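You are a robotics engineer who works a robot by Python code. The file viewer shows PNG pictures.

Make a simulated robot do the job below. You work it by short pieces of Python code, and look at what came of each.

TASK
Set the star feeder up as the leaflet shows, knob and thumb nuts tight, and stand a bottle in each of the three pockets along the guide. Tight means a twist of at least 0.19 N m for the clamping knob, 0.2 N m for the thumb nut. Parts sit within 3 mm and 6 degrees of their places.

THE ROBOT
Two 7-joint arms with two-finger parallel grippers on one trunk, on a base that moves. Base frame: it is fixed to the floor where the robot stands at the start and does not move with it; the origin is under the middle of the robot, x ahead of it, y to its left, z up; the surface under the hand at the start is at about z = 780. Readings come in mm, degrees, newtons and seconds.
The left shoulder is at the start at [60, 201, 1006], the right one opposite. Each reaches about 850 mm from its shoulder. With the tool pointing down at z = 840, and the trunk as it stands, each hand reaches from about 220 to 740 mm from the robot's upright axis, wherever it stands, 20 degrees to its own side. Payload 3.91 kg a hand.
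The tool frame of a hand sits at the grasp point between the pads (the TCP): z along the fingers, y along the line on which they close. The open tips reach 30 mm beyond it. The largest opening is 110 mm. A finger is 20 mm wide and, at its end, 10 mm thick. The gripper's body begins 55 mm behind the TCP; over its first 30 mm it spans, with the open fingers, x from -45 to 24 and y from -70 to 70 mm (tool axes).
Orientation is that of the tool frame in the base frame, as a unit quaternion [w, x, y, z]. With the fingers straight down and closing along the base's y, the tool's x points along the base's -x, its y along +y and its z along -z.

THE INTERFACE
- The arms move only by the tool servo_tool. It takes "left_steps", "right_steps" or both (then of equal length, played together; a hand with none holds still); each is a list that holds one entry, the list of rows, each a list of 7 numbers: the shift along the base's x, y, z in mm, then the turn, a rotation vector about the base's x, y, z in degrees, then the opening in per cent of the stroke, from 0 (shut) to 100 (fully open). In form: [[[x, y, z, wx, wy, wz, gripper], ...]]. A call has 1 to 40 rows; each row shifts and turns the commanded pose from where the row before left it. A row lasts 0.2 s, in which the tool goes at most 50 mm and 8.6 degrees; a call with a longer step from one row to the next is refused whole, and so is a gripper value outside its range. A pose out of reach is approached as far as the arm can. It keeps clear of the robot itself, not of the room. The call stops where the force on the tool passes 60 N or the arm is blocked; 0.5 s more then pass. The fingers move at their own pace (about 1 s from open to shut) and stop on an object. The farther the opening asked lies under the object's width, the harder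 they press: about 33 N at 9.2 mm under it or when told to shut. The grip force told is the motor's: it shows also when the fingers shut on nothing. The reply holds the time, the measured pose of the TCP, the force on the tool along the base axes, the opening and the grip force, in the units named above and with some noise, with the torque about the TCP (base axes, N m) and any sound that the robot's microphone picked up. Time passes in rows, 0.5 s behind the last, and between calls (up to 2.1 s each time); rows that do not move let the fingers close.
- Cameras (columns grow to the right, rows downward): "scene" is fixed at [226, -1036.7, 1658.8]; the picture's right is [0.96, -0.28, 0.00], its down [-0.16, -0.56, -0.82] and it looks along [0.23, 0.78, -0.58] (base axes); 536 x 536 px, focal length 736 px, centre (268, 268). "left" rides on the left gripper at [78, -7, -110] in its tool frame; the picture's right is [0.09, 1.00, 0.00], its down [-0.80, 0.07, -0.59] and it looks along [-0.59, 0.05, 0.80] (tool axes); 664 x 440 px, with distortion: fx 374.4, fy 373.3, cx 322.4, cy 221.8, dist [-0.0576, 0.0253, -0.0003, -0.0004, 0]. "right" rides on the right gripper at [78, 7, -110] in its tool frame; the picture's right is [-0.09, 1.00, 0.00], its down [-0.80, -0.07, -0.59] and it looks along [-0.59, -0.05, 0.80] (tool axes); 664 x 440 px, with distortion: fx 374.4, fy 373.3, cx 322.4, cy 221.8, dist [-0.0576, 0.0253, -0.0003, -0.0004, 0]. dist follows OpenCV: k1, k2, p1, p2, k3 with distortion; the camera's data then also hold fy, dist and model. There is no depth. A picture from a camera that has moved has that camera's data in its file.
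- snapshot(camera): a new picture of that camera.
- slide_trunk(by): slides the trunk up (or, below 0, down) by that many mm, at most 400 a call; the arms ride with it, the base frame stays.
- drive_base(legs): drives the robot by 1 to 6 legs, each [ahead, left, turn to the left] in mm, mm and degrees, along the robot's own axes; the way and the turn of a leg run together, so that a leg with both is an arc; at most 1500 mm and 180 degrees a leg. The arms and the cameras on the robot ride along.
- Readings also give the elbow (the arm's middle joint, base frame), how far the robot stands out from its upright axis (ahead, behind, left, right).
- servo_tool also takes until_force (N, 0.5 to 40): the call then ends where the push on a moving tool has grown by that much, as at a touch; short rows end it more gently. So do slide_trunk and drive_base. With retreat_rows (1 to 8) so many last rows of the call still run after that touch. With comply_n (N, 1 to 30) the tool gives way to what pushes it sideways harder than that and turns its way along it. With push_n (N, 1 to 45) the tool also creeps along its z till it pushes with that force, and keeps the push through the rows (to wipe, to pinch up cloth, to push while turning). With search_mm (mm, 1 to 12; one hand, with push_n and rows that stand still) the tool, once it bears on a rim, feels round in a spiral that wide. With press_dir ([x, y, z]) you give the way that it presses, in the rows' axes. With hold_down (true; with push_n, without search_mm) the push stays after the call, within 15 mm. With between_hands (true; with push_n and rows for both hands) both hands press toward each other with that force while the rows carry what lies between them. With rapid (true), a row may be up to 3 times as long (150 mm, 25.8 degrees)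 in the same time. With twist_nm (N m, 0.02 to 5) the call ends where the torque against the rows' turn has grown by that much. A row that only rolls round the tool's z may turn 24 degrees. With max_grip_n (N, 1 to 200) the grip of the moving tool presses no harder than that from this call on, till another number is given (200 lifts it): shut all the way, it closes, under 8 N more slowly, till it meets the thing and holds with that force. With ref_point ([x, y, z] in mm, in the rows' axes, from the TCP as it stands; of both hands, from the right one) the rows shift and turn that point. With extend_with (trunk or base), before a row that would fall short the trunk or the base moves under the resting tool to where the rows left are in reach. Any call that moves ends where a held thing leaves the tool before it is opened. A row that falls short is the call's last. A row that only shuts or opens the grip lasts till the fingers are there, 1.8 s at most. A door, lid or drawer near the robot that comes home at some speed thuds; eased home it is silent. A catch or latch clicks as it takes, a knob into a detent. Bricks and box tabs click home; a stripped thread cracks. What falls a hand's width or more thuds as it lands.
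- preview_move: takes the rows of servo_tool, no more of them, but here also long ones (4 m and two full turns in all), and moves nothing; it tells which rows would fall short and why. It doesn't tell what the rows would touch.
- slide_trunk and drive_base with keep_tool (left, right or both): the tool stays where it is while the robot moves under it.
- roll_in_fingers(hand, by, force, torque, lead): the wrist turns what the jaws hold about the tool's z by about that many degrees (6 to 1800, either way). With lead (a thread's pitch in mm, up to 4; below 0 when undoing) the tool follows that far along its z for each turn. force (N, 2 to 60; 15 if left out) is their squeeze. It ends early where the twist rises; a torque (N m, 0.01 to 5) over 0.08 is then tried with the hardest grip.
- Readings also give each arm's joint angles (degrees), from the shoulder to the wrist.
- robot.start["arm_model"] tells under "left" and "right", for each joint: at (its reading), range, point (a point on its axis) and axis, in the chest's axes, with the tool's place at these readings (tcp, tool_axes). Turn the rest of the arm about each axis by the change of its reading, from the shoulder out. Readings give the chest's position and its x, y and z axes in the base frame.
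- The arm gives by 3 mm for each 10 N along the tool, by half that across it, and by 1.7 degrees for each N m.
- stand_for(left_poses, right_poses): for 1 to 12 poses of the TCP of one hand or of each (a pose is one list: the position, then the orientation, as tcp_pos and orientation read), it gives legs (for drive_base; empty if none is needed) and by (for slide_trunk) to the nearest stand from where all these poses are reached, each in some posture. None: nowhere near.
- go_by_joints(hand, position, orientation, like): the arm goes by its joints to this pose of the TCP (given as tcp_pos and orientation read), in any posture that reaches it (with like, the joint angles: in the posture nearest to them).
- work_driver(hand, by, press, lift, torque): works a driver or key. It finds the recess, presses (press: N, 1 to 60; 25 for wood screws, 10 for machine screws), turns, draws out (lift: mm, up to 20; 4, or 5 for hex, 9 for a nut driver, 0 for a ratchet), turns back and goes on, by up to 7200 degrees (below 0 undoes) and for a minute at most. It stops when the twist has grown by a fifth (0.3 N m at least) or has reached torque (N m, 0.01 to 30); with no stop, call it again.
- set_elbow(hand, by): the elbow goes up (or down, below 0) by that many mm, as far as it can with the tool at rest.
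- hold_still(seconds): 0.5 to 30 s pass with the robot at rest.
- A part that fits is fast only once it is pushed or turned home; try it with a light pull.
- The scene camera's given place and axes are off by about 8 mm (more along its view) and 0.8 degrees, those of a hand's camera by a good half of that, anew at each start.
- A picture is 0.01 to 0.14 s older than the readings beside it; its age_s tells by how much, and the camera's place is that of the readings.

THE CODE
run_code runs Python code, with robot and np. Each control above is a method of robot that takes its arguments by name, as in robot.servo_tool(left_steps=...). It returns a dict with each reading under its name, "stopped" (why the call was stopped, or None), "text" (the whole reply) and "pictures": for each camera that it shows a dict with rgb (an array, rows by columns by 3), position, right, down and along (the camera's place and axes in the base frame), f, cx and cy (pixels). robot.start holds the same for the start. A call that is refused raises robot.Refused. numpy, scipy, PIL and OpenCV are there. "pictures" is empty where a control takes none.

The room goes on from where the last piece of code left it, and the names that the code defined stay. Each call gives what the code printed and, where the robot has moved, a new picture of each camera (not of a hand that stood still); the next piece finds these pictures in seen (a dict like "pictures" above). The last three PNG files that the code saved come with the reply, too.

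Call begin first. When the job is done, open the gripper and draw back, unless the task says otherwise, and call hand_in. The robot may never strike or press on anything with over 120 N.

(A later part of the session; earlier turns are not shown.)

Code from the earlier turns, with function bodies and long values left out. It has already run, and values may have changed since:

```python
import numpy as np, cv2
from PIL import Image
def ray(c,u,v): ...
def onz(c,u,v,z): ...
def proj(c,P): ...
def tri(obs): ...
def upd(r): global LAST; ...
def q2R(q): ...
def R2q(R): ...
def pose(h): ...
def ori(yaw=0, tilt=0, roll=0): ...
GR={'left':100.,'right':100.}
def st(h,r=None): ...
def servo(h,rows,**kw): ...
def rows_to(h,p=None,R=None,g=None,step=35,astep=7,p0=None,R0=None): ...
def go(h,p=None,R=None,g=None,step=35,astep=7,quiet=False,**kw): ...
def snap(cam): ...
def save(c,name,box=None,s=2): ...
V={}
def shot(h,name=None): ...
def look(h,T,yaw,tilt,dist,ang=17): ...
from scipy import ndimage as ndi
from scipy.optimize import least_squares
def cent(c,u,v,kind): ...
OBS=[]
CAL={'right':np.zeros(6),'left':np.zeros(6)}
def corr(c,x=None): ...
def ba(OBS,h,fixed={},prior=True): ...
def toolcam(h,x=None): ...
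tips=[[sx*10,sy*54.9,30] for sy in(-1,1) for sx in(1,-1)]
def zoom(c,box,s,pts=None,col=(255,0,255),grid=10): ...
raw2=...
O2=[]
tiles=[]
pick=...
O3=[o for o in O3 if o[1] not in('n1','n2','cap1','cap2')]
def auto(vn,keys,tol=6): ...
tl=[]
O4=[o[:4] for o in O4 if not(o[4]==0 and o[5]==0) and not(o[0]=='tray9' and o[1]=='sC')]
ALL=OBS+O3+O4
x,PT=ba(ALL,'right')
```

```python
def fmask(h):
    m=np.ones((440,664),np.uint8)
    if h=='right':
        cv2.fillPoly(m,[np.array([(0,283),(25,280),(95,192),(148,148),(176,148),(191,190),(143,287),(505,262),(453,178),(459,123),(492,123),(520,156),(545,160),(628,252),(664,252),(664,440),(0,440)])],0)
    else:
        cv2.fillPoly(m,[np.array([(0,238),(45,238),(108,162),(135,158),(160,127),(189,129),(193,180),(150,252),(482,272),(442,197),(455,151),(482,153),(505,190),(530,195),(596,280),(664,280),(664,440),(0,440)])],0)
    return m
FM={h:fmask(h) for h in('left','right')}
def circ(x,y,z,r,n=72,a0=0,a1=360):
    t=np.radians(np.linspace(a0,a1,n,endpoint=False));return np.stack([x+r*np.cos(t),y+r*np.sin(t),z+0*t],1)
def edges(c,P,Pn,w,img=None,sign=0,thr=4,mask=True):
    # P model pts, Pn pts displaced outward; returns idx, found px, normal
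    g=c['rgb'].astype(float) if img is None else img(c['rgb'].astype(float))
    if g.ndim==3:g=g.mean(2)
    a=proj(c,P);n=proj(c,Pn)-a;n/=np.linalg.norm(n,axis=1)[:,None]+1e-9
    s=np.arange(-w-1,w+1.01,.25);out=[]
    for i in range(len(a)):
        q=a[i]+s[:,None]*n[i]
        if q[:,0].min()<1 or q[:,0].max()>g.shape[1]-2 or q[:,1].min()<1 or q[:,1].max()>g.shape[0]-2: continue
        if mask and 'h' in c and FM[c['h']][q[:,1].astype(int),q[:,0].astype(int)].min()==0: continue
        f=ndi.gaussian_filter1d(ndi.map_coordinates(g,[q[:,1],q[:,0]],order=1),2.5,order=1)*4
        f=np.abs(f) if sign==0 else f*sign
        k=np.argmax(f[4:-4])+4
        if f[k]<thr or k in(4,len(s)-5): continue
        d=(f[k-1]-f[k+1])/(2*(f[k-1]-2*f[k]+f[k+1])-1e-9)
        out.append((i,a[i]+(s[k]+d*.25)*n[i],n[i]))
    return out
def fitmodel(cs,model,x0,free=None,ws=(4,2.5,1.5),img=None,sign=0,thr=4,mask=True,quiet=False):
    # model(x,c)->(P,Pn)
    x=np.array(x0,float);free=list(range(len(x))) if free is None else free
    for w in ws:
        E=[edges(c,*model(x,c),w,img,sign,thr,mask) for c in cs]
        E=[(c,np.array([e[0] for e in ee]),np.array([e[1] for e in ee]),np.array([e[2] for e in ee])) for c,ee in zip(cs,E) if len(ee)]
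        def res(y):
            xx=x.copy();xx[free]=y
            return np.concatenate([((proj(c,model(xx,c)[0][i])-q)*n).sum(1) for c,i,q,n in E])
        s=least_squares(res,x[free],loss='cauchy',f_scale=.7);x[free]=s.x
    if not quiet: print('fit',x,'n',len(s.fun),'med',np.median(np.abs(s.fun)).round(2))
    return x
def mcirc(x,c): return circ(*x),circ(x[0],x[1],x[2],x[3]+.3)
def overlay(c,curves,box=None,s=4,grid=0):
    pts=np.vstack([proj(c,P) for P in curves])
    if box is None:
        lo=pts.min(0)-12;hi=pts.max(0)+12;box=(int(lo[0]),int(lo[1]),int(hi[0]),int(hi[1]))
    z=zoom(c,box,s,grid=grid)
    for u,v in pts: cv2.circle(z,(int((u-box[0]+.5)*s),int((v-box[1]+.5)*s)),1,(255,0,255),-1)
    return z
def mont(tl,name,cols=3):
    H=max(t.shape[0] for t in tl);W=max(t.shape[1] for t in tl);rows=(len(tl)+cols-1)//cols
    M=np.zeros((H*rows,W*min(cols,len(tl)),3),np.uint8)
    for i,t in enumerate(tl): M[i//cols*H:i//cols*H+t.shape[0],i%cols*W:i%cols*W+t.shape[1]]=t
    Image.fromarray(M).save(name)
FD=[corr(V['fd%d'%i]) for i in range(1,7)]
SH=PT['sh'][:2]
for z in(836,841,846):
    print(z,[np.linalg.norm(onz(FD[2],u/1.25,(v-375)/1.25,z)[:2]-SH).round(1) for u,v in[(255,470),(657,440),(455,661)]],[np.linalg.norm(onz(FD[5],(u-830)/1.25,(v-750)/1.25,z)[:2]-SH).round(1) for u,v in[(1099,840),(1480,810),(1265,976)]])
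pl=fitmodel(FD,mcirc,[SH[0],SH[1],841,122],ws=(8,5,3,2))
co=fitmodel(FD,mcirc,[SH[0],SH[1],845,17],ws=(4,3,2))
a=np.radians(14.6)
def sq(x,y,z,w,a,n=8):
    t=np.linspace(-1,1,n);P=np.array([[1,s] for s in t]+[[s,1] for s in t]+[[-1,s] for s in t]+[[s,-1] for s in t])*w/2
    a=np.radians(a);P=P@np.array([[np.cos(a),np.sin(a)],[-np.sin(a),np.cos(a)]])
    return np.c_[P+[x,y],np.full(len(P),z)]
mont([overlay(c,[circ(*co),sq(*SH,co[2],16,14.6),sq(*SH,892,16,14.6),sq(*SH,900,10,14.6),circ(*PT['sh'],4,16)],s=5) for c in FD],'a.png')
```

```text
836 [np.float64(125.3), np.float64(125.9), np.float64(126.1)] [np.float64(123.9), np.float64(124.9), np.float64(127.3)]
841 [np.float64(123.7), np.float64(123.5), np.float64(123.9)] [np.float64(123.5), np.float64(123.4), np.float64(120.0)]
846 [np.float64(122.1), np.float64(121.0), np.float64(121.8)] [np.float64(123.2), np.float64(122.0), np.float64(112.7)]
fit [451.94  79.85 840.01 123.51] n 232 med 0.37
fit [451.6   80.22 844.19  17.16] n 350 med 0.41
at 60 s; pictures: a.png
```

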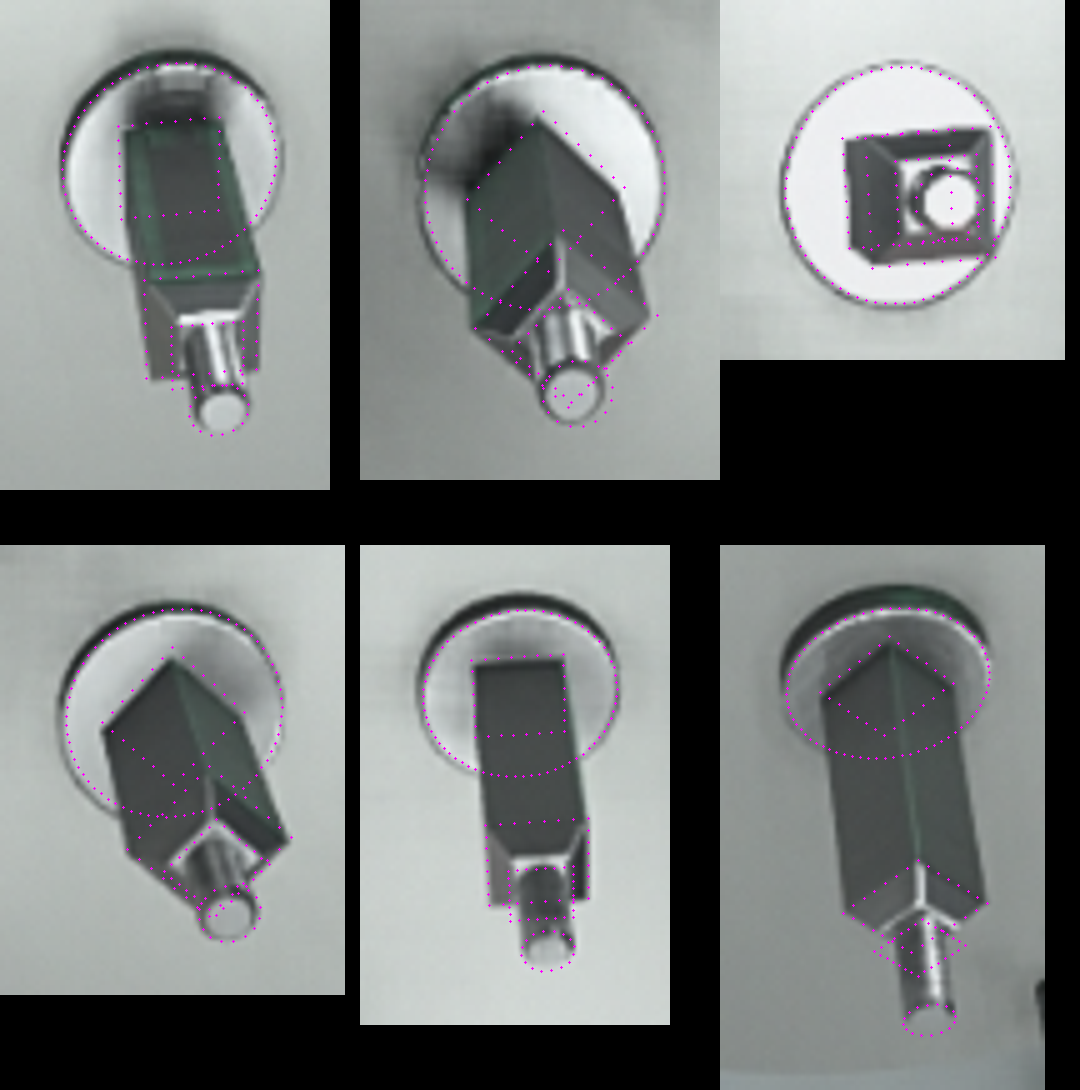

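```python
TR=[corr(V['tray%d'%i]) for i in range(13)]
ring0=tri([(TR[1],238/1.25,103/1.25),(TR[4],(1131-830)/1.25,(583-375)/1.25),(TR[5],412/1.25,(995-750)/1.25),(TR[6],(1083-830)/1.25,(853-750)/1.25)]);print(ring0)
s10=tri([(TR[1],358/1.25,35/1.25),(TR[4],(1146-830)/1.25,(457-375)/1.25),(TR[5],337/1.25,(906-750)/1.25),(TR[3],494/1.25,(431-375)/1.25)]);print(s10)
s20=tri([(TR[1],252/1.25,193/1.25),(TR[4],(1189-830)/1.25,(648-375)/1.25),(TR[5],492/1.25,(1009-750)/1.25),(TR[2],(1017-830)/1.25,37/1.25)]);print(s20)
k0=tri([(TR[1],394/1.25,123/1.25),(TR[4],(1239-830)/1.25,(505-375)/1.25),(TR[2],(1219-830)/1.25,101/1.25),(TR[3],394/1.25,(472-375)/1.25)]);print(k0)
F={}
F['ring']=fitmodel(TR,mcirc,[*ring0[0],18],sign=-1);F['ringi']=fitmodel(TR,mcirc,[*ring0[0],11],sign=1)
F['s1']=fitmodel(TR,mcirc,[*s10[0],9],sign=-1);F['s1i']=fitmodel(TR,mcirc,[*s10[0],4.5],sign=1)
F['s2']=fitmodel(TR,mcirc,[*s20[0],9],sign=-1)
F['n1']=fitmodel(TR,mcirc,[*PT['n1'],13],sign=-1);F['n1i']=fitmodel(TR,mcirc,[*PT['n1'],4],sign=1)
F['n2']=fitmodel(TR,mcirc,[*PT['n2'],13],sign=-1)
F['knob']=fitmodel(TR,mcirc,[*k0[0],18],sign=-1,thr=1.5)
def bright(c,g=2.2):
    d=dict(c);d['rgb']=(255*(c['rgb']/255.)**(1/g)).astype(np.uint8);return d
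tl=[]
for c in (TR[10],TR[11],TR[5]):
    tl.append(overlay(bright(c),[circ(*F['knob']),circ(*F['knob'][:2],787,F['knob'][3])],s=5))
for c,k in((TR[10],'ring'),(TR[10],'s2'),(TR[10],'n1')):
    tl.append(overlay(bright(c),[circ(*F[k]),circ(*F[k][:2],787,F[k][3])],s=5))
mont(tl,'a.png')
```

```text
(array([ 518.72, -317.35,  793.63]), [1.22, 1.22, 1.88, 0.27])
(array([ 462.44, -252.54,  808.41]), [0.54, 1.16, 1.18, 0.52])
(array([ 572.37, -310.48,  808.26]), [0.84, 0.7, 1.3, 1.38])
(array([ 509.16, -228.06,  808.36]), [1.05, 1.16, 1.1, 0.79])
fit [ 518.82 -315.76  798.29   20.09] n 672 med 0.56
fit [ 518.58 -315.69  797.77   12.01] n 662 med 0.54
fit [ 462.34 -252.89  809.36    8.66] n 715 med 0.62
fit [ 462.25 -252.88  809.04    4.83] n 708 med 0.57
fit [ 572.22 -310.42  808.91    8.91] n 631 med 0.58
fit [ 452.33 -170.02  802.94   12.97] n 668 med 0.61
fit [ 452.35 -170.    803.08    4.19] n 650 med 0.54
fit [ 514.71 -131.08  803.38   13.07] n 707 med 0.66
fit [ 509.42 -228.28  809.72   17.73] n 677 med 0.64
at 60 s; pictures: a.png
```

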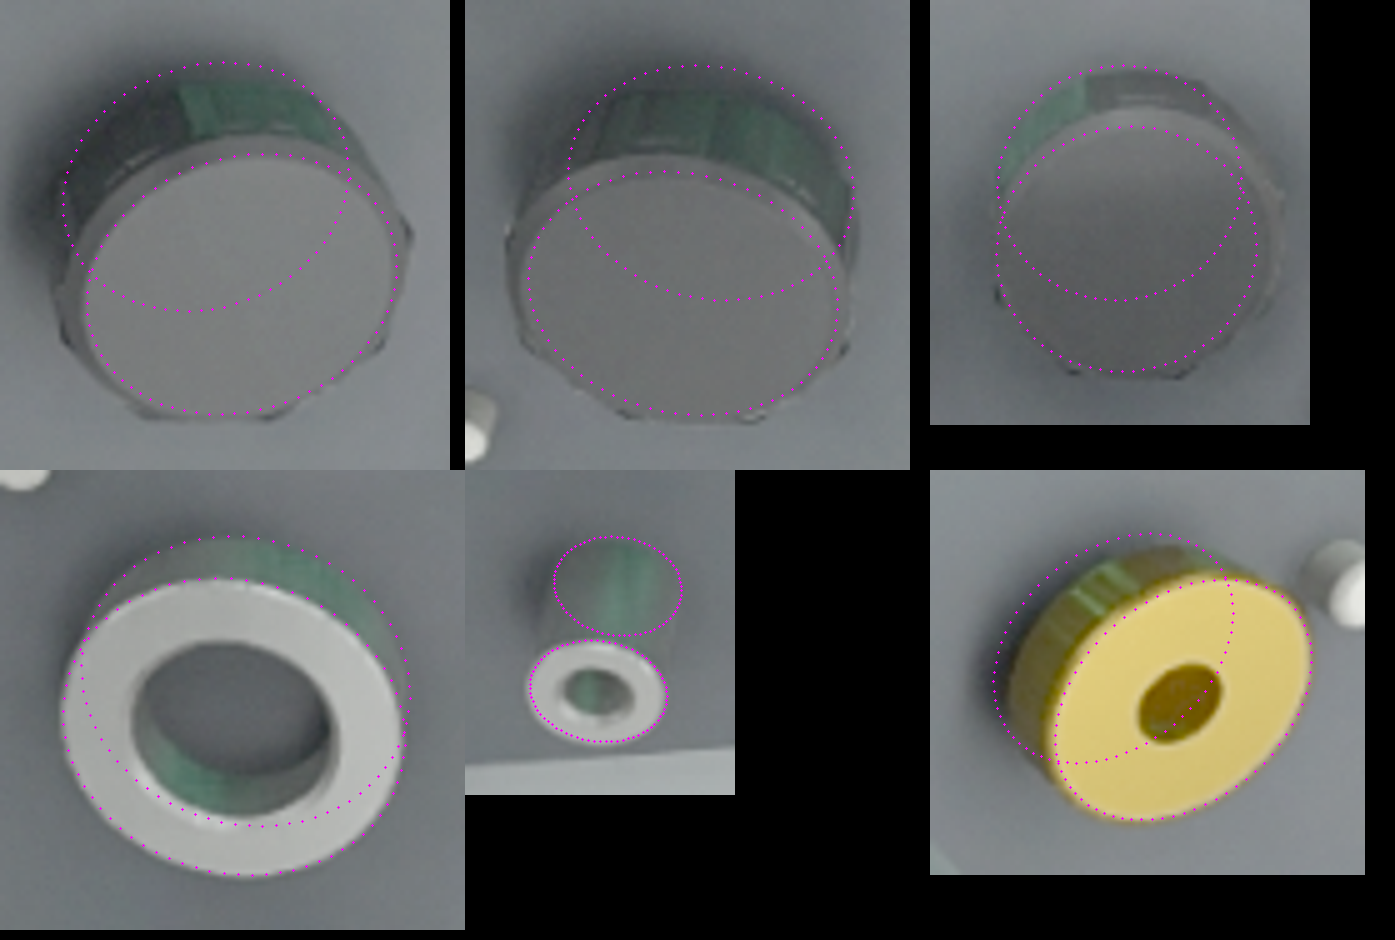

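```python
go('right',[470,-280,970],ori(14.6,0))
T=[480,110,850]
for i,(yaw,tilt,dist) in enumerate([(14,10,330),(-30,5,280),(-75,10,300),(-30,-15,300),(14,-15,260),(55,0,300)]):
    p,R=look('left',T,yaw,tilt,dist,20)
    go('left',p,R,astep=8)
    upd(robot.hold_still(seconds=0.5))
    shot('left','L%d'%(i+1))
tl=[]
for i in range(1,7):
    c=V['L%d'%i];tl.append(zoom(c,(0,0,664,300),1.25,proj(c,[PT[k] for k in('sh','stL','stR','rest')]),grid=0))
mont(tl,'a.png',2)
```

```text
right t 61.3 p [ 470.1 -280.9  969.6] yaw/-tilt/roll [14.48  0.    0.  ] F [0.2, -0.1, -0.3] T [0.0, -0.02, 0.07] gap 109.8 gf 0.1 stop None
left t 64.3 p [ 409.2   99.  1038.7] yaw/-tilt/roll [13.7  -9.85  0.2 ] F [0.3, 0.0, 0.0] T [0.01, -0.01, -0.02] gap 109.9 gf 0.1 stop None
left t 66.5 p [ 457.1  132.5 1000.4] yaw/-tilt/roll [-30.15  -5.03  -0.19] F [-0.3, 0.5, -0.1] T [0.02, -0.02, 0.02] gap 109.9 gf 0.0 stop None
left t 68.7 p [ 473.3  165.4 1014.8] yaw/-tilt/roll [-75.22  -9.96  -0.15] F [-0.2, 0.8, 0.1] T [-0.02, 0.02, 0.01] gap 109.9 gf 0.0 stop None
left t 71.0 p [ 499.8  104.4 1021.7] yaw/-tilt/roll [-29.8   14.89   0.08] F [0.8, 0.5, 0.4] T [-0.03, -0.01, 0.03] gap 109.9 gf 0.1 stop None
left t 73.0 p [502.7 122.3 981.8] yaw/-tilt/roll [14.2  15.22  0.51] F [0.0, 0.8, 0.1] T [0.0, 0.02, -0.01] gap 109.9 gf 0.0 stop None
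left t 75.2 p [ 459.9   92.5 1023.3] yaw/-tilt/roll [55.28 -0.35 -0.57] F [-0.3, 0.5, -0.9] T [0.02, 0.01, 0.0] gap 109.9 gf 0.2 stop None
at 76 s; pictures: scene, right, left, a.png
```

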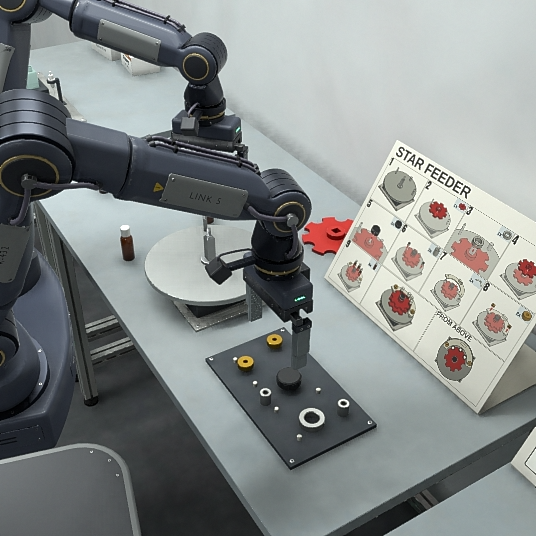

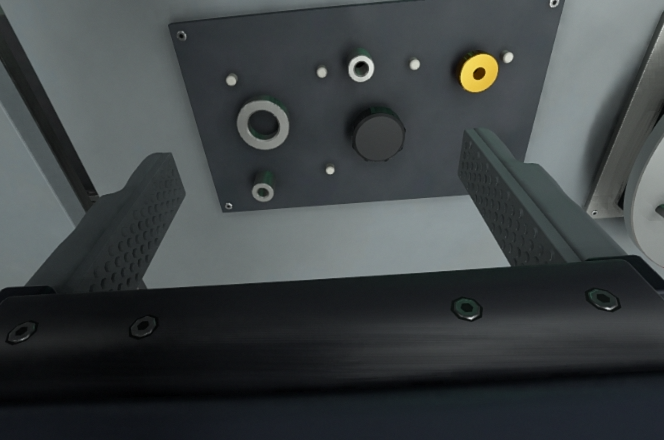

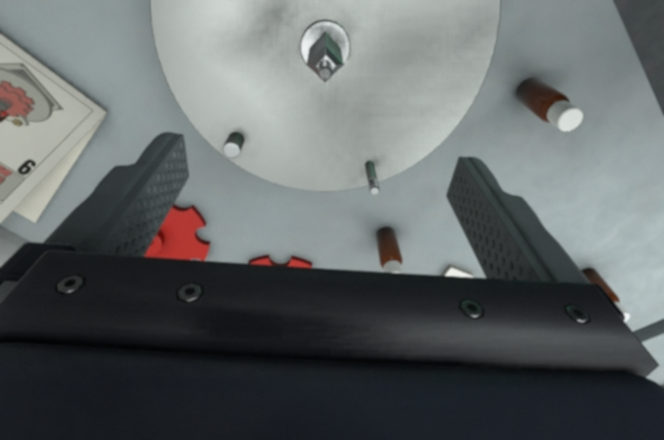

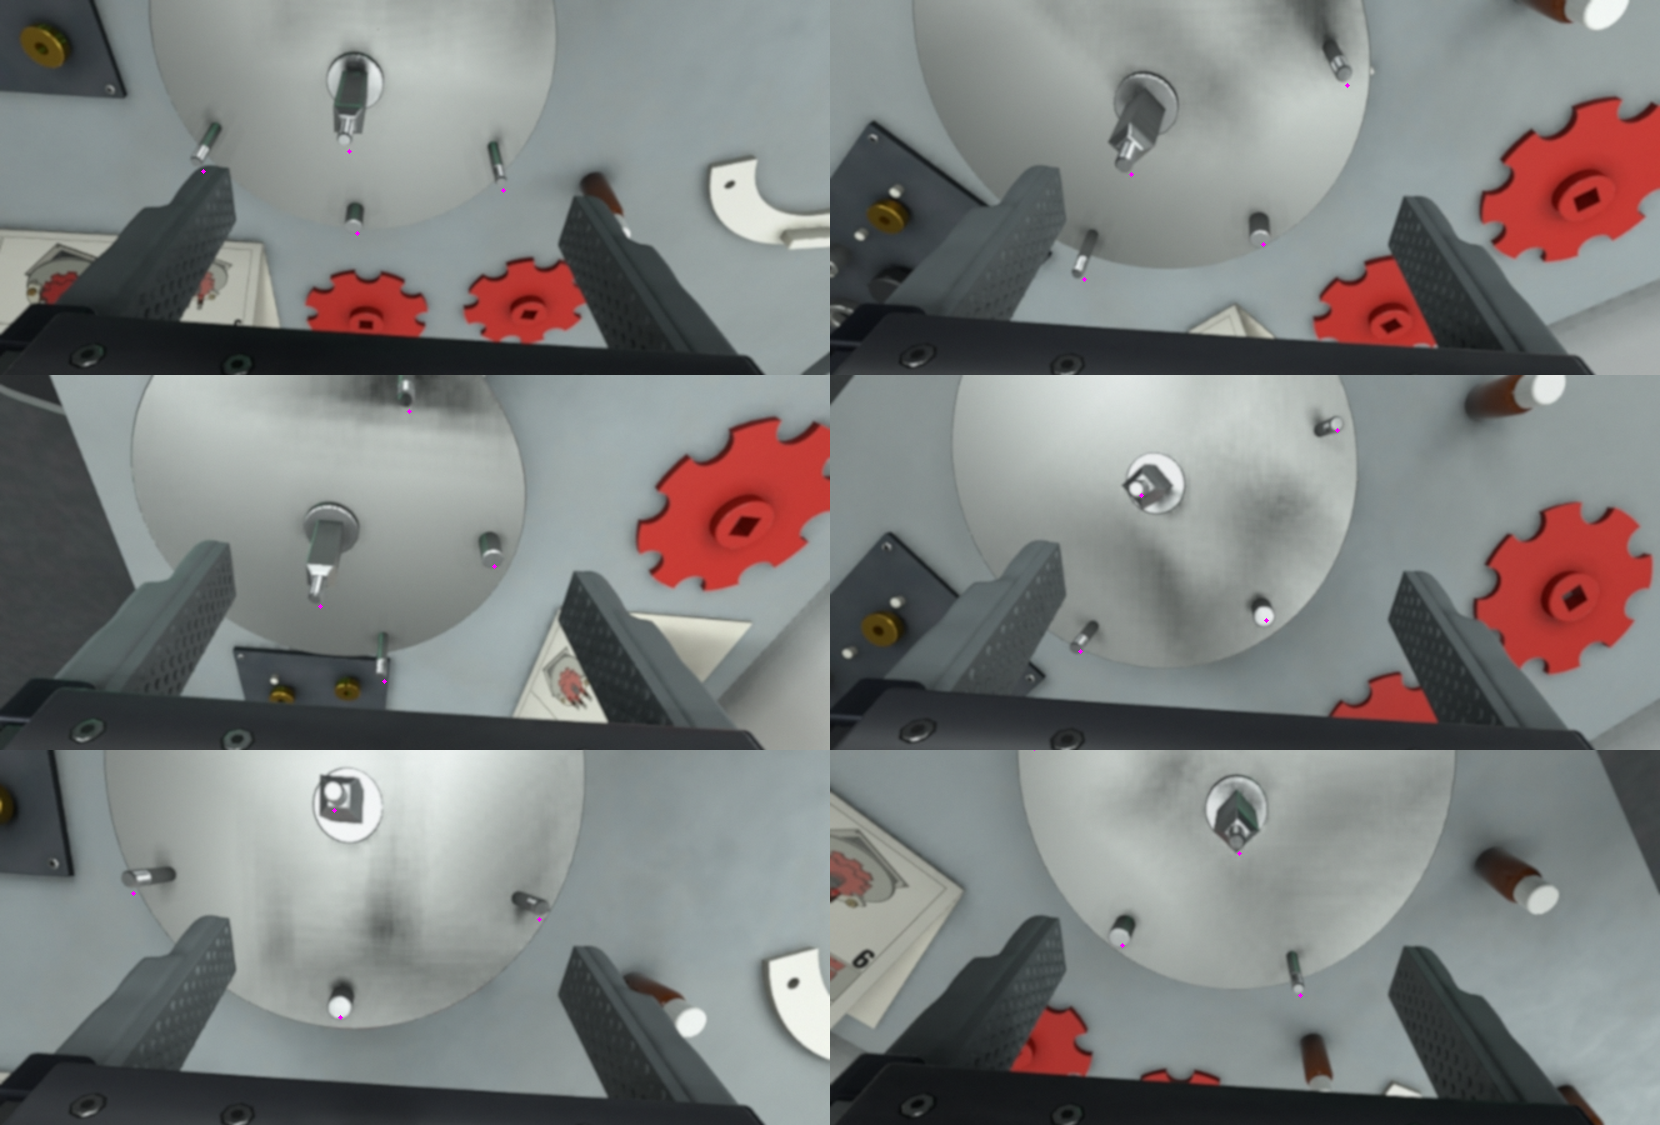

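```python
rawL={
'L1':((0,0),dict(sh=(345,140),stR=(198,161),stL=(502,181),rest=(354,225),sB=(110,89),n2=(41,48))),
'L2':((830,0),dict(sh=(1124,164),stR=(1079,273),stL=(1344,73),rest=(1260,237),sA=(874,138))),
'L3':((0,375),dict(sh=(314,598),stL=(406,401),rest=(492,560),sA=(240,656))),
'L4':((830,375),dict(sh=(1136,489),stL=(1337,424),rest=(1264,616),stR=(1076,647),sA=(887,546))),
'L5':((0,750),dict(sh=(333,791),stL=(544,907),rest=(340,1007),stR=(129,879),sB=(54,863))),
'L6':((830,750),dict(sh=(1237,842),stL=(1298,988),rest=(1120,937)))}
OL=[(vn,k,(u-off[0]+.5)/1.25-.5,(v-off[1]+.5)/1.25-.5) for vn,(off,d) in rawL.items() for k,(u,v) in d.items()]
x,_=ba(OL,'left',fixed=PT)
x2,PL=ba([o for o in OL if o[1]!='n2'],'left')
for k in PL: print(k,PL[k],PL[k]-PT[k])
CAL['left']=x
LV=[corr(V['L%d'%i]) for i in range(1,7)]
fitmodel(LV,mcirc,pl);fitmodel(LV,mcirc,co)
print(proj(toolcam('left'),tips))
tiles=[]
for k in ['sh','stR','stL','rest']:
    row=[]
    for c in LV:
        u,v=proj(c,PT[k])[0];u0,v0=int(u),int(v)
        row.append(zoom(c,(u0-20,v0-30,u0+20,v0+12),6,[(u,v)],grid=0))
    tiles.append(np.hstack(row))
Image.fromarray(np.vstack(tiles)).save('a.png')
```

```text
cal [ 0.36  2.53  3.76 -0.3   0.21  0.  ] sd [0.42 0.58 0.37 0.11 0.08 0.06] rms px 0.5111346709455269
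[[ 0.02  0.46  0.22 -0.09  0.    0.04]
 [ 0.57  0.02  0.06  0.01  0.04  0.19]
 [ 0.19 -0.52 -0.14  0.06  0.09 -0.03]
 [-0.05 -1.88 -0.26  0.04 -0.01 -0.01]
 [-0.48  1.27  0.32 -0.05 -0.33 -0.05]
 [-0.16  0.   -0.13 -0.   -0.02 -0.01]]
cal [ 1.3   1.34  2.7  -0.5  -0.15  0.16] sd [1.06 1.88 3.85 0.23 0.25 0.27] rms px 0.36934455788529846
[[ 0.17  0.21  0.15 -0.06  0.03  0.01]
 [ 0.16  0.13  0.03  0.    0.01  0.12]
 [ 0.02 -0.05 -0.05 -0.    0.03 -0.06]
 [-0.36 -1.81 -0.22  0.08 -0.06 -0.01]
 [-1.28  0.76  0.56 -0.04 -0.16 -0.01]
 [ 0.32 -0.32 -0.24  0.03  0.03  0.  ]]
rest [551.15 105.13 861.51] [-1.13 -1.03  0.52]
sA [ 399.6  -131.79  791.21] [-2.24  0.05  3.25]
sB [539.53 -97.09 789.51] [-1.66 -1.12  0.46]
sh [450.58  79.49 913.58] [-1.25 -0.79 -0.12]
stL [465.56 182.45 883.1 ] [-0.33 -0.53 -0.16]
stR [512.81  -3.4  883.66] [-1.57 -0.87  0.39]
fit [451.77  80.02 842.06 122.27] n 158 med 0.41
fit [452.04  80.48 845.68  16.98] n 269 med 0.53
[[184.35 133.21]
 [190.25 177.1 ]
 [456.04 154.99]
 [442.71 195.76]]
at 76 s; pictures: a.png
```

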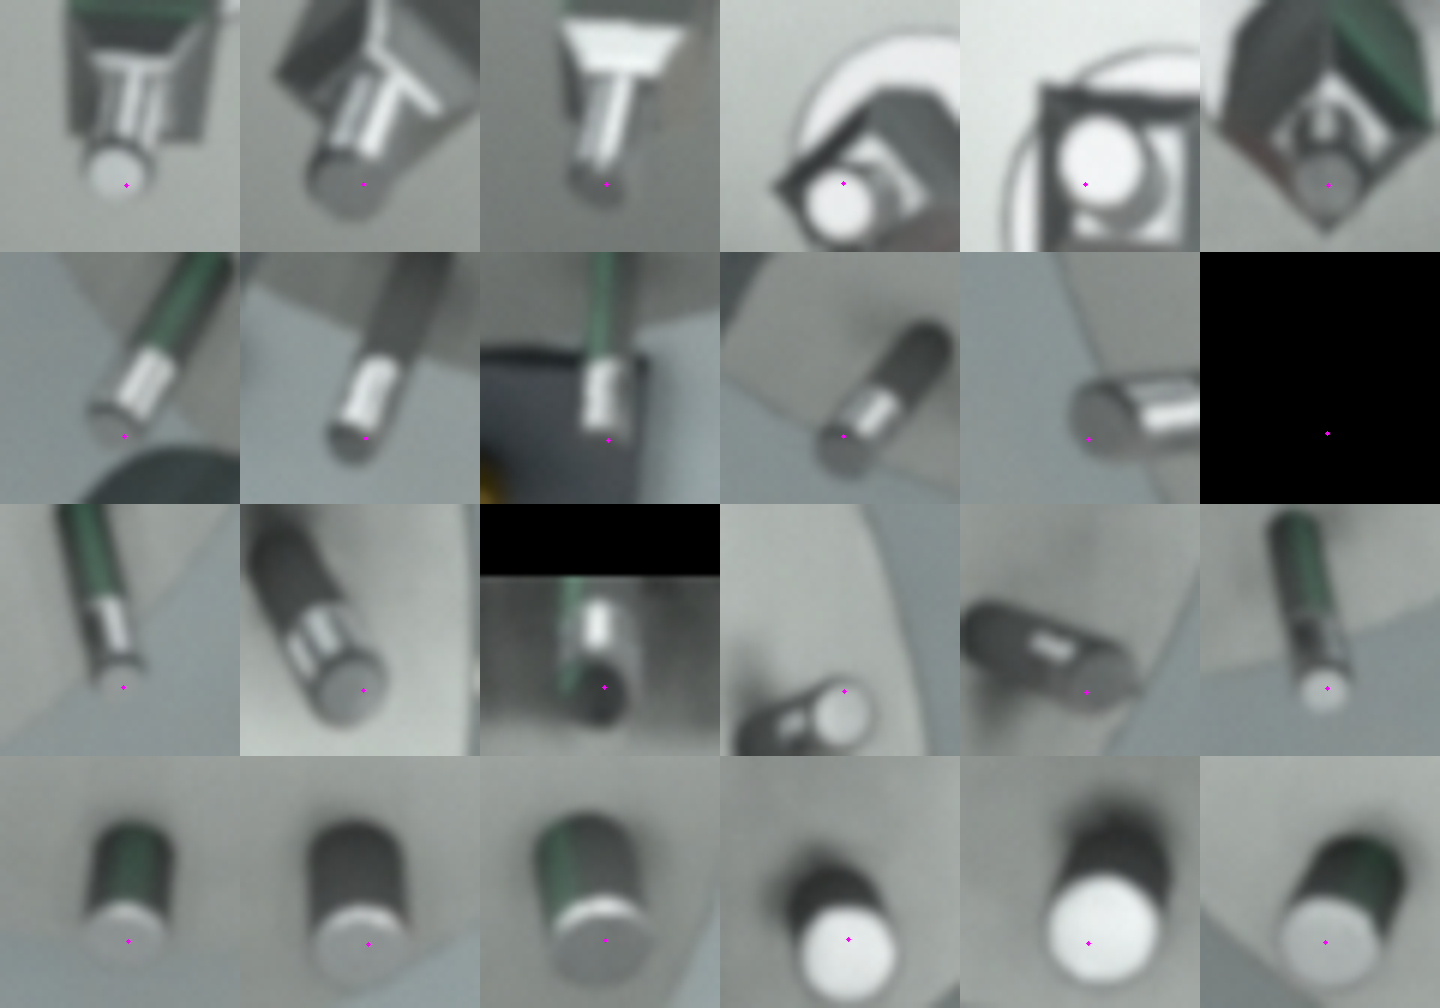

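```python
CAL['left']=(x+x2)/2
views=[([690,250,790],14,0,330),([690,250,790],-30,5,300),([660,320,790],50,-5,280),([420,480,790],40,0,330),([420,480,790],90,5,330),([350,330,800],14,-10,380)]
for i,(T,yaw,tilt,dist) in enumerate(views):
    p,R=look('left',T,yaw,tilt,dist,22)
    go('left',p,R,astep=8)
    upd(robot.hold_still(seconds=0.5))
    shot('left','M%d'%(i+1))
mont([zoom(V['M%d'%i],(0,0,664,300),1.25,grid=0) for i in range(1,7)],'a.png',2)
```

```text
left t 78.1 p [643.  244.7 984.4] yaw/-tilt/roll [14.25  0.34  0.04] F [0.2, -0.4, 0.5] T [-0.01, -0.01, 0.0] gap 109.9 gf 0.1 stop None
left t 80.3 p [652.5 280.1 955.1] yaw/-tilt/roll [-30.4   -5.51  -0.17] F [0.2, 0.4, 0.2] T [0.01, 0.02, -0.03] gap 109.9 gf 0.0 stop None
left t 83.3 p [646.2 314.7 940.6] yaw/-tilt/roll [50.1   5.18  0.02] F [0.5, -0.5, 0.2] T [0.01, -0.02, 0.02] gap 109.9 gf 0.1 stop None
left t 86.1 p [380.6 455.2 983.7] yaw/-tilt/roll [40.35  0.18  0.19] F [0.0, 0.4, -0.3] T [-0.01, -0.01, 0.0] gap 109.9 gf 0.1 stop None
left t 88.3 p [413.1 419.  982.6] yaw/-tilt/roll [90.08 -5.11 -0.08] F [-0.5, 0.6, -0.7] T [0.04, 0.0, 0.0] gap 109.9 gf 0.1 stop None
left t 91.4 p [ 328.2  330.4 1050.1] yaw/-tilt/roll [14.07  9.82  0.06] F [0.5, -0.8, -0.5] T [-0.01, -0.02, -0.02] gap 109.9 gf 0.0 stop None
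at 92 s; pictures: scene, left, a.png
```

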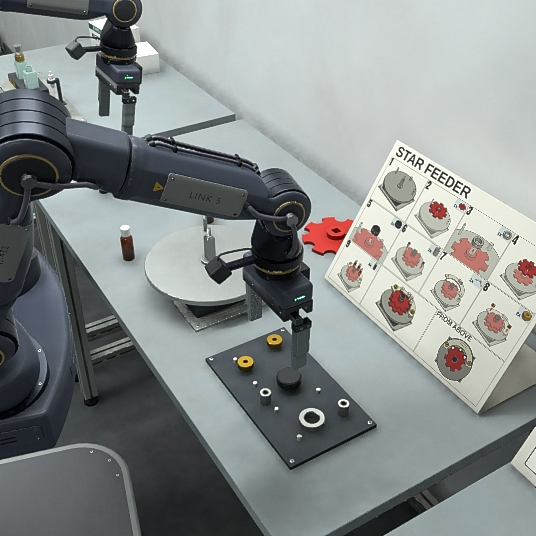

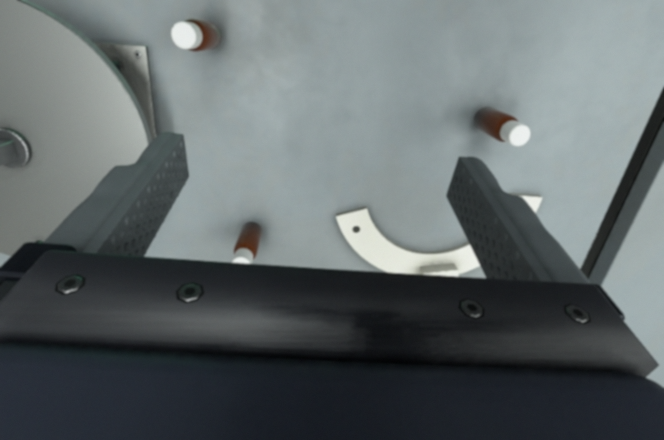

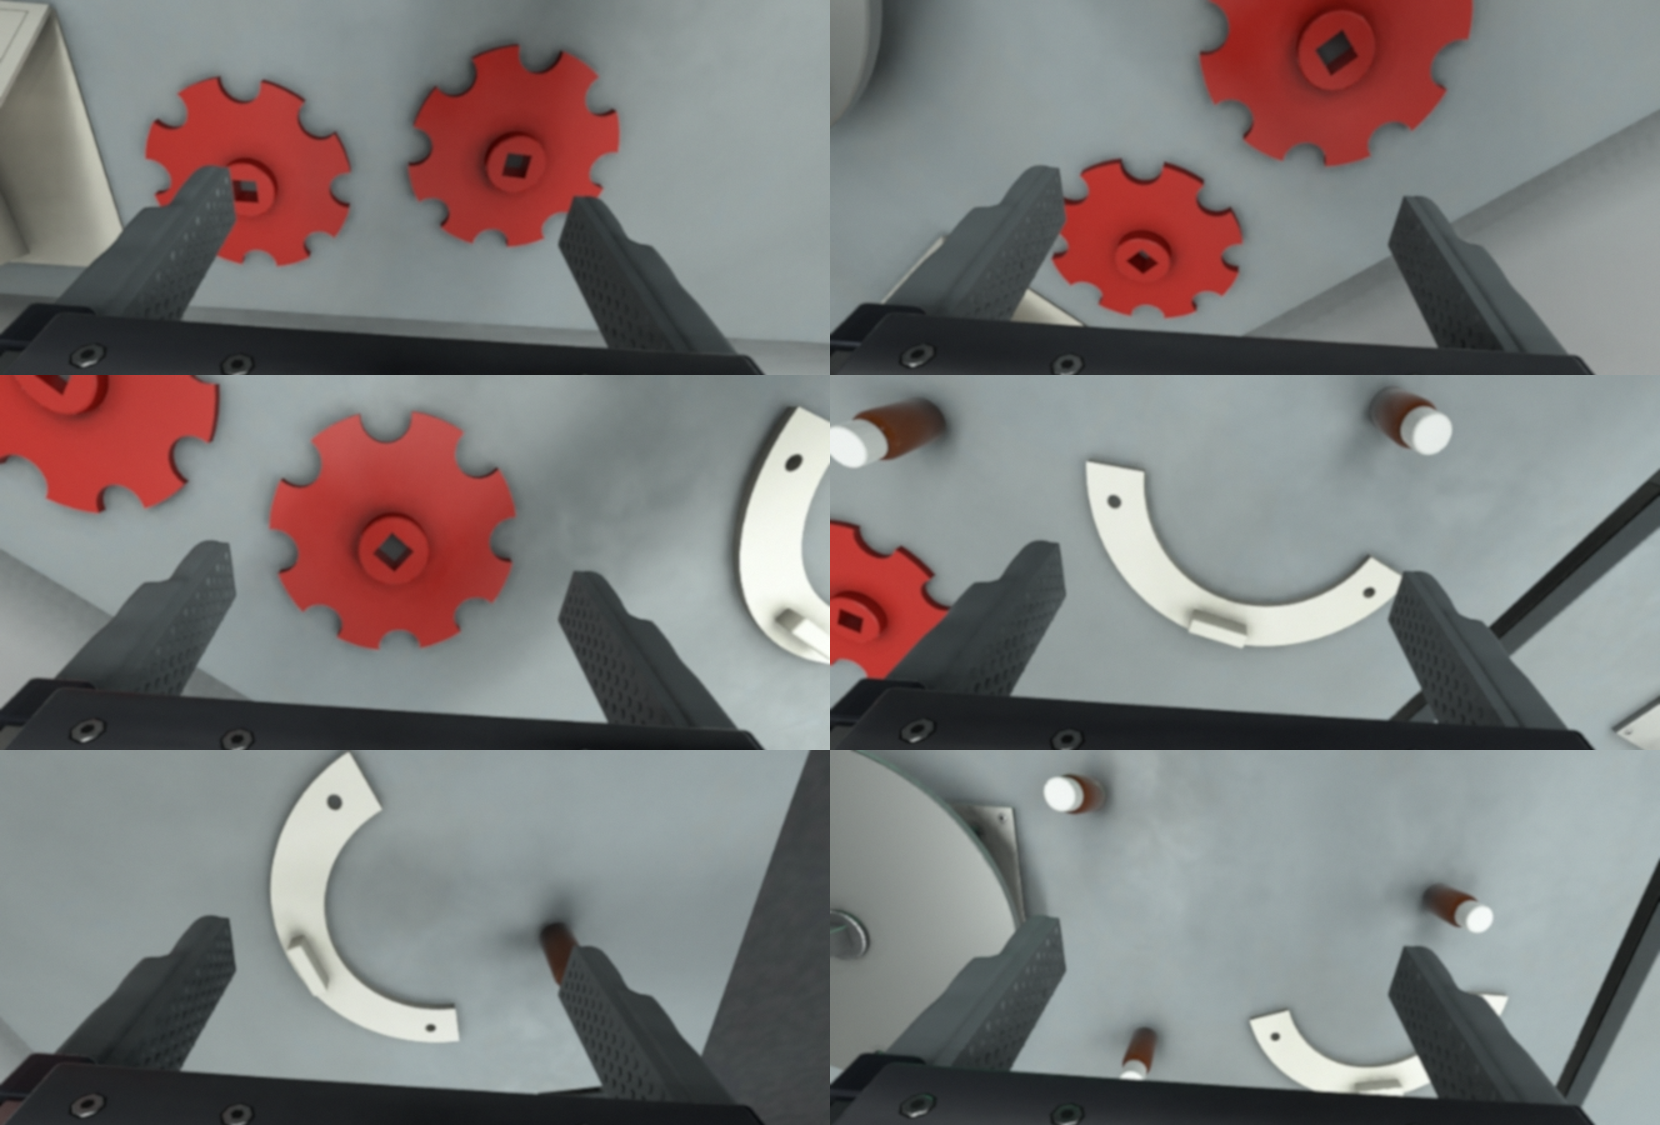

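```python
MV=[corr(V['M%d'%i]) for i in range(1,7)]
def m2(i,u,v): 
    return (MV[i],(u-830*(i%2)+.5)/1.25-.5,(v-375*(i//2)+.5)/1.25-.5)
A0=tri([m2(0,516,165),m2(1,1336,52),m2(2,393,551),m2(3,851,622)]);print('A',A0)
B0=tri([m2(0,245,191),m2(1,1142,262)]);print('B',B0)
print('h1',tri([m2(2,794,462),m2(3,1114,501),m2(4,334,802),m2(5,1275,1037)]))
print('h2',tri([m2(3,1369,592),m2(4,430,1028)]))
print('cap3',tri([m2(3,1432,433),m2(5,1479,919)]))
print('cap2',tri([m2(5,1060,794),(LV[5],(1543-830)/1.25,(899-750)/1.25)]))
print('cap1',tri([m2(3,849,447),(LV[4],690/1.25,(1022-750)/1.25),(LV[3],(1549-830)/1.25,(387-375)/1.25)]))
def mstar(x,c=None):
    cx,cy,z,R,Rp,rp,a=x;P=[];N=[]
    for k in range(8):
        t=np.radians(a+45*k)
        for s in np.radians(np.linspace(15,30,5)):
            n=np.array([np.cos(t+s),np.sin(t+s)]);P.append(n*R);N.append(n)
        for s in np.radians(np.linspace(-70,70,9)):
            n=np.array([np.cos(t+s),np.sin(t+s)]);P.append(Rp*np.array([np.cos(t),np.sin(t)])-n*rp);N.append(n)
    P=np.array(P)+[cx,cy];N=np.array(N);Z=np.full((len(P),1),z)
    return np.hstack([P,Z]),np.hstack([P+.3*N,Z])
def msq(x,c=None):
    cx,cy,z,w,a=x;t=np.linspace(-.7,.7,7);P=[];N=[]
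    for k in range(4):
        b=np.radians(a+90*k);n=np.array([np.cos(b),np.sin(b)]);e=np.array([-n[1],n[0]])
        for s in t:P.append((n+e*s)*w/2);N.append(n)
    P=np.array(P)+[cx,cy];N=np.array(N);Z=np.full((len(P),1),z)
    return np.hstack([P,Z]),np.hstack([P+.3*N,Z])
red=lambda g:g[...,0]-g[...,1]
def ang0(c,x):
    g=red(c['rgb'].astype(float));best=[]
    for a in np.arange(0,45,1.):
        q=proj(c,circ(x[0],x[1],x[2],60,8,a,a+360));best.append(ndi.map_coordinates(ndi.gaussian_filter(g,4),[q[:,1],q[:,0]],order=1).sum())
    return float(np.argmin(best))
for k,P0,cs in(('A',A0[0],MV[:3]+LV[1:4]),('B',B0[0],MV[:2]+LV[2:4])):
    a=ang0(MV[0],[*P0[:2],787]);print(a)
    F['star'+k]=fitmodel(cs,mstar,[*P0[:2],787,68,66,12,a],ws=(7,5,3,2),img=red,sign=-1)
tl=[overlay(c,[mstar(F[k])[0],circ(*F[k][:2],798,20),sq(*F[k][:2],798,17,F[k][6])],s=3) for c,k in((MV[0],'starA'),(MV[2],'starA'),(MV[0],'starB'),(MV[1],'starB'))]
mont(tl,'a.png',2)
```

```text
A (array([663.18, 332.35, 801.74]), [0.23, 0.32, 0.6, 0.95])
B (array([741.21, 165.06, 802.52]), [0.04, 0.04])
h1 (array([454.26, 420.76, 789.4 ]), [0.6, 0.48, 0.9, 1.48])
h2 (array([374.51, 593.38, 791.92]), [0.15, 0.15])
cap3 (array([293.12, 499.98, 860.47]), [0.03, 0.03])
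cap2 (array([310.06, 217.78, 853.1 ]), [0.19, 0.19])
cap1 (array([498.31, 307.99, 854.02]), [1.43, 2.17, 3.06])
13.0
fit [663.65 332.35 788.83  72.21  69.54  13.05  12.56] n 450 med 0.33
15.0
fit [741.61 164.55 788.42  72.59  69.32  12.79  14.59] n 310 med 0.43
at 92 s; pictures: a.png
```

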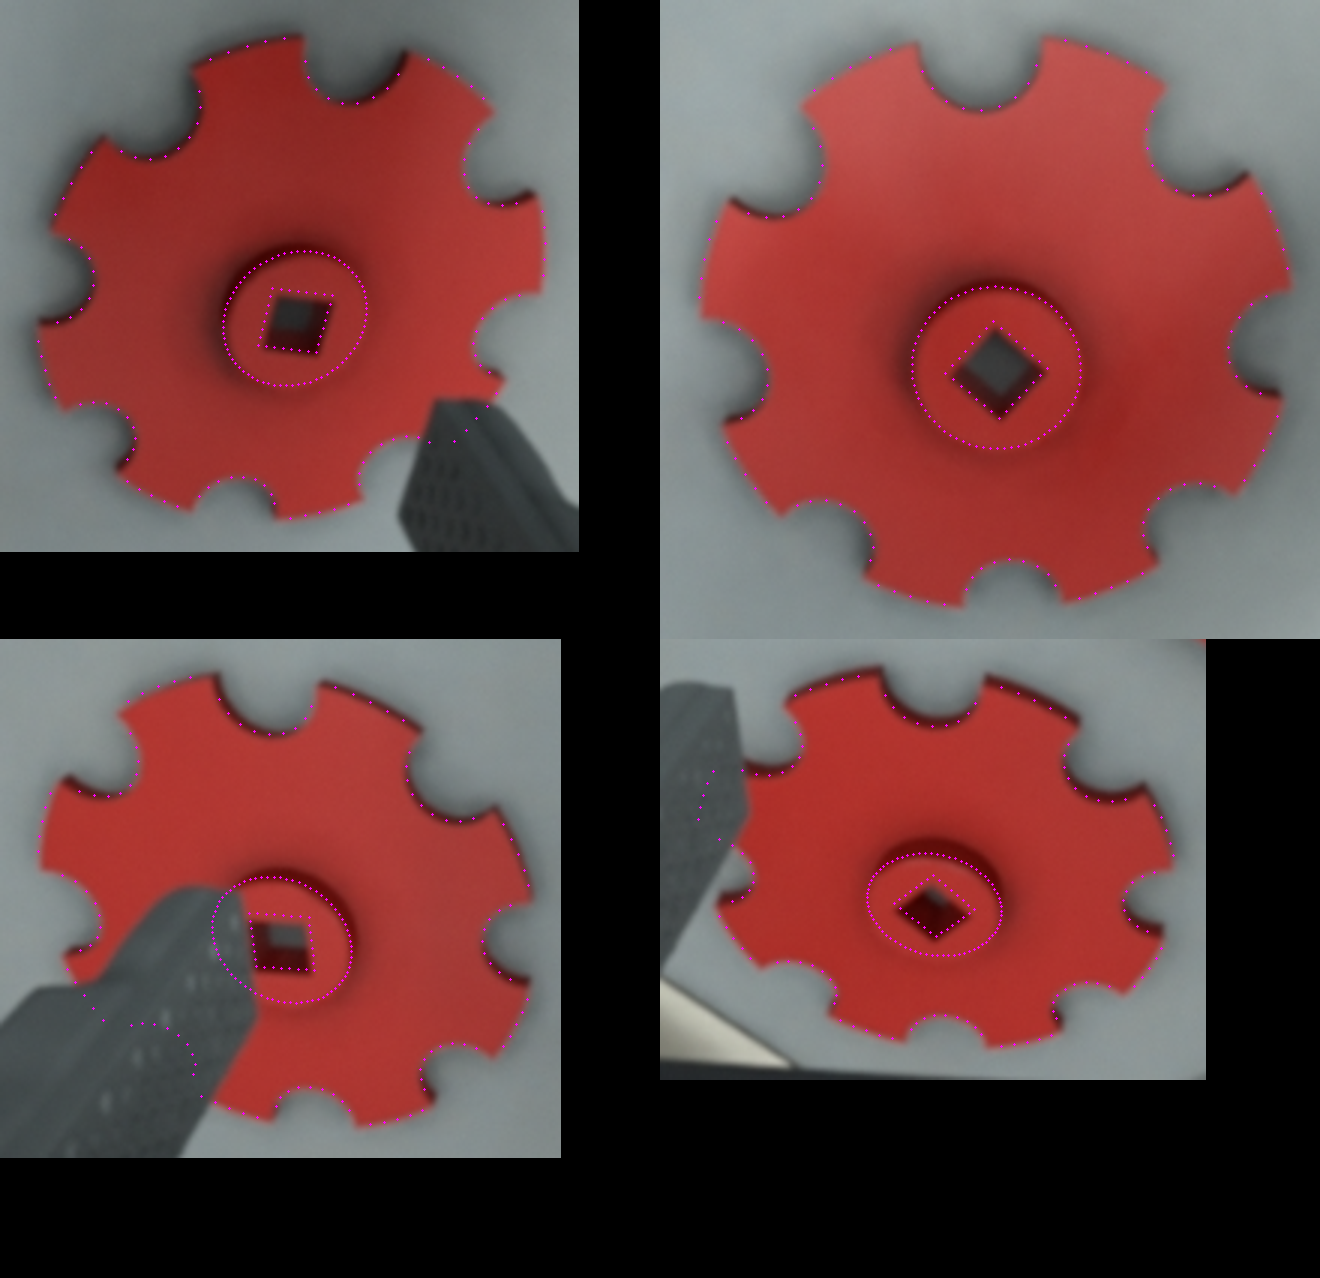

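```python
def err(h,p,R):
    a,B=pose(h);return np.array(p,float)-a,(R*B.inv()).as_rotvec(degrees=True)
def fine(h,p,R,g=None,tol=.35,n=3,quiet=False,**kw):
    r=go(h,p,R,g,quiet=True,**kw)
    for i in range(n):
        if r['stopped']: break
        d,w=err(h,p,R)
        if np.linalg.norm(d)<tol and np.linalg.norm(w)<.2: break
        if np.linalg.norm(d)>8: print('short',d);break
        r=servo(h,[list(d)+list(w)+[GR[h]],[0]*6+[GR[h]]])
    if not quiet: st(h)
    return r
def grip(h,mm,n=1,**kw):
    r=servo(h,[[0]*6+[np.clip(mm/1.1,0,100)]]*n,**kw);st(h);return r
def prev(h,pts):
    a,B=pose(h);rows=[]
    for p,R in pts:
        rows.append([float(v) for v in list(np.array(p)-a)+list((R*B.inv()).as_rotvec(degrees=True))+[GR[h]]]);a,B=np.array(p),R
    print(robot.preview_move(**{h+'_steps':[rows]})['text'])
prev('left',[([741.6,164.5,950],ori(14.6)),([741.6,164.5,818],ori(14.6))])
go('left',[600,332,1000],ori(12.56),g=60)
fine('left',[663.6,332.3,870],ori(12.56))
c=corr(shot('left','A1'))
xa=fitmodel([c],mstar,F['starA'],free=[0,1,2,6],img=red,sign=-1)
mont([overlay(c,[mstar(xa)[0],circ(*xa[:2],xa[2]+12,20),sq(*xa[:2],xa[2]+12,16.5,xa[6])],s=3)],'a.png')
```

```text
left hand would fall short: row 1, 2 (row 1: joint 4 at its end (1 is at the shoulder); short by 62.0 mm and 1.0 degrees; no clear posture reaches the last pose from here; it does with the base 100.0 mm ahead and 0.0 to the left; it does with the tool turned by [7.0, -29.0, 0.0] degrees about the base axes; with extend_with the robot looks for a place from which the rows are in reach)
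left t 94.0 p [601.1 332.7 998.3] yaw/-tilt/roll [12.63  0.34  0.04] F [0.8, 0.2, 0.9] T [-0.01, -0.02, -0.01] gap 65.7 gf 0.1 stop None
left t 97.6 p [666.3 331.9 870.1] yaw/-tilt/roll [12.18  0.31  0.38] F [-1.8, -0.3, 0.4] T [0.01, 0.01, 0.02] gap 65.7 gf 0.0 stop None
fit [663.85 332.52 788.4   72.21  69.54  13.05  12.56] n 81 med 0.27
at 98 s; pictures: scene, left, a.png
```

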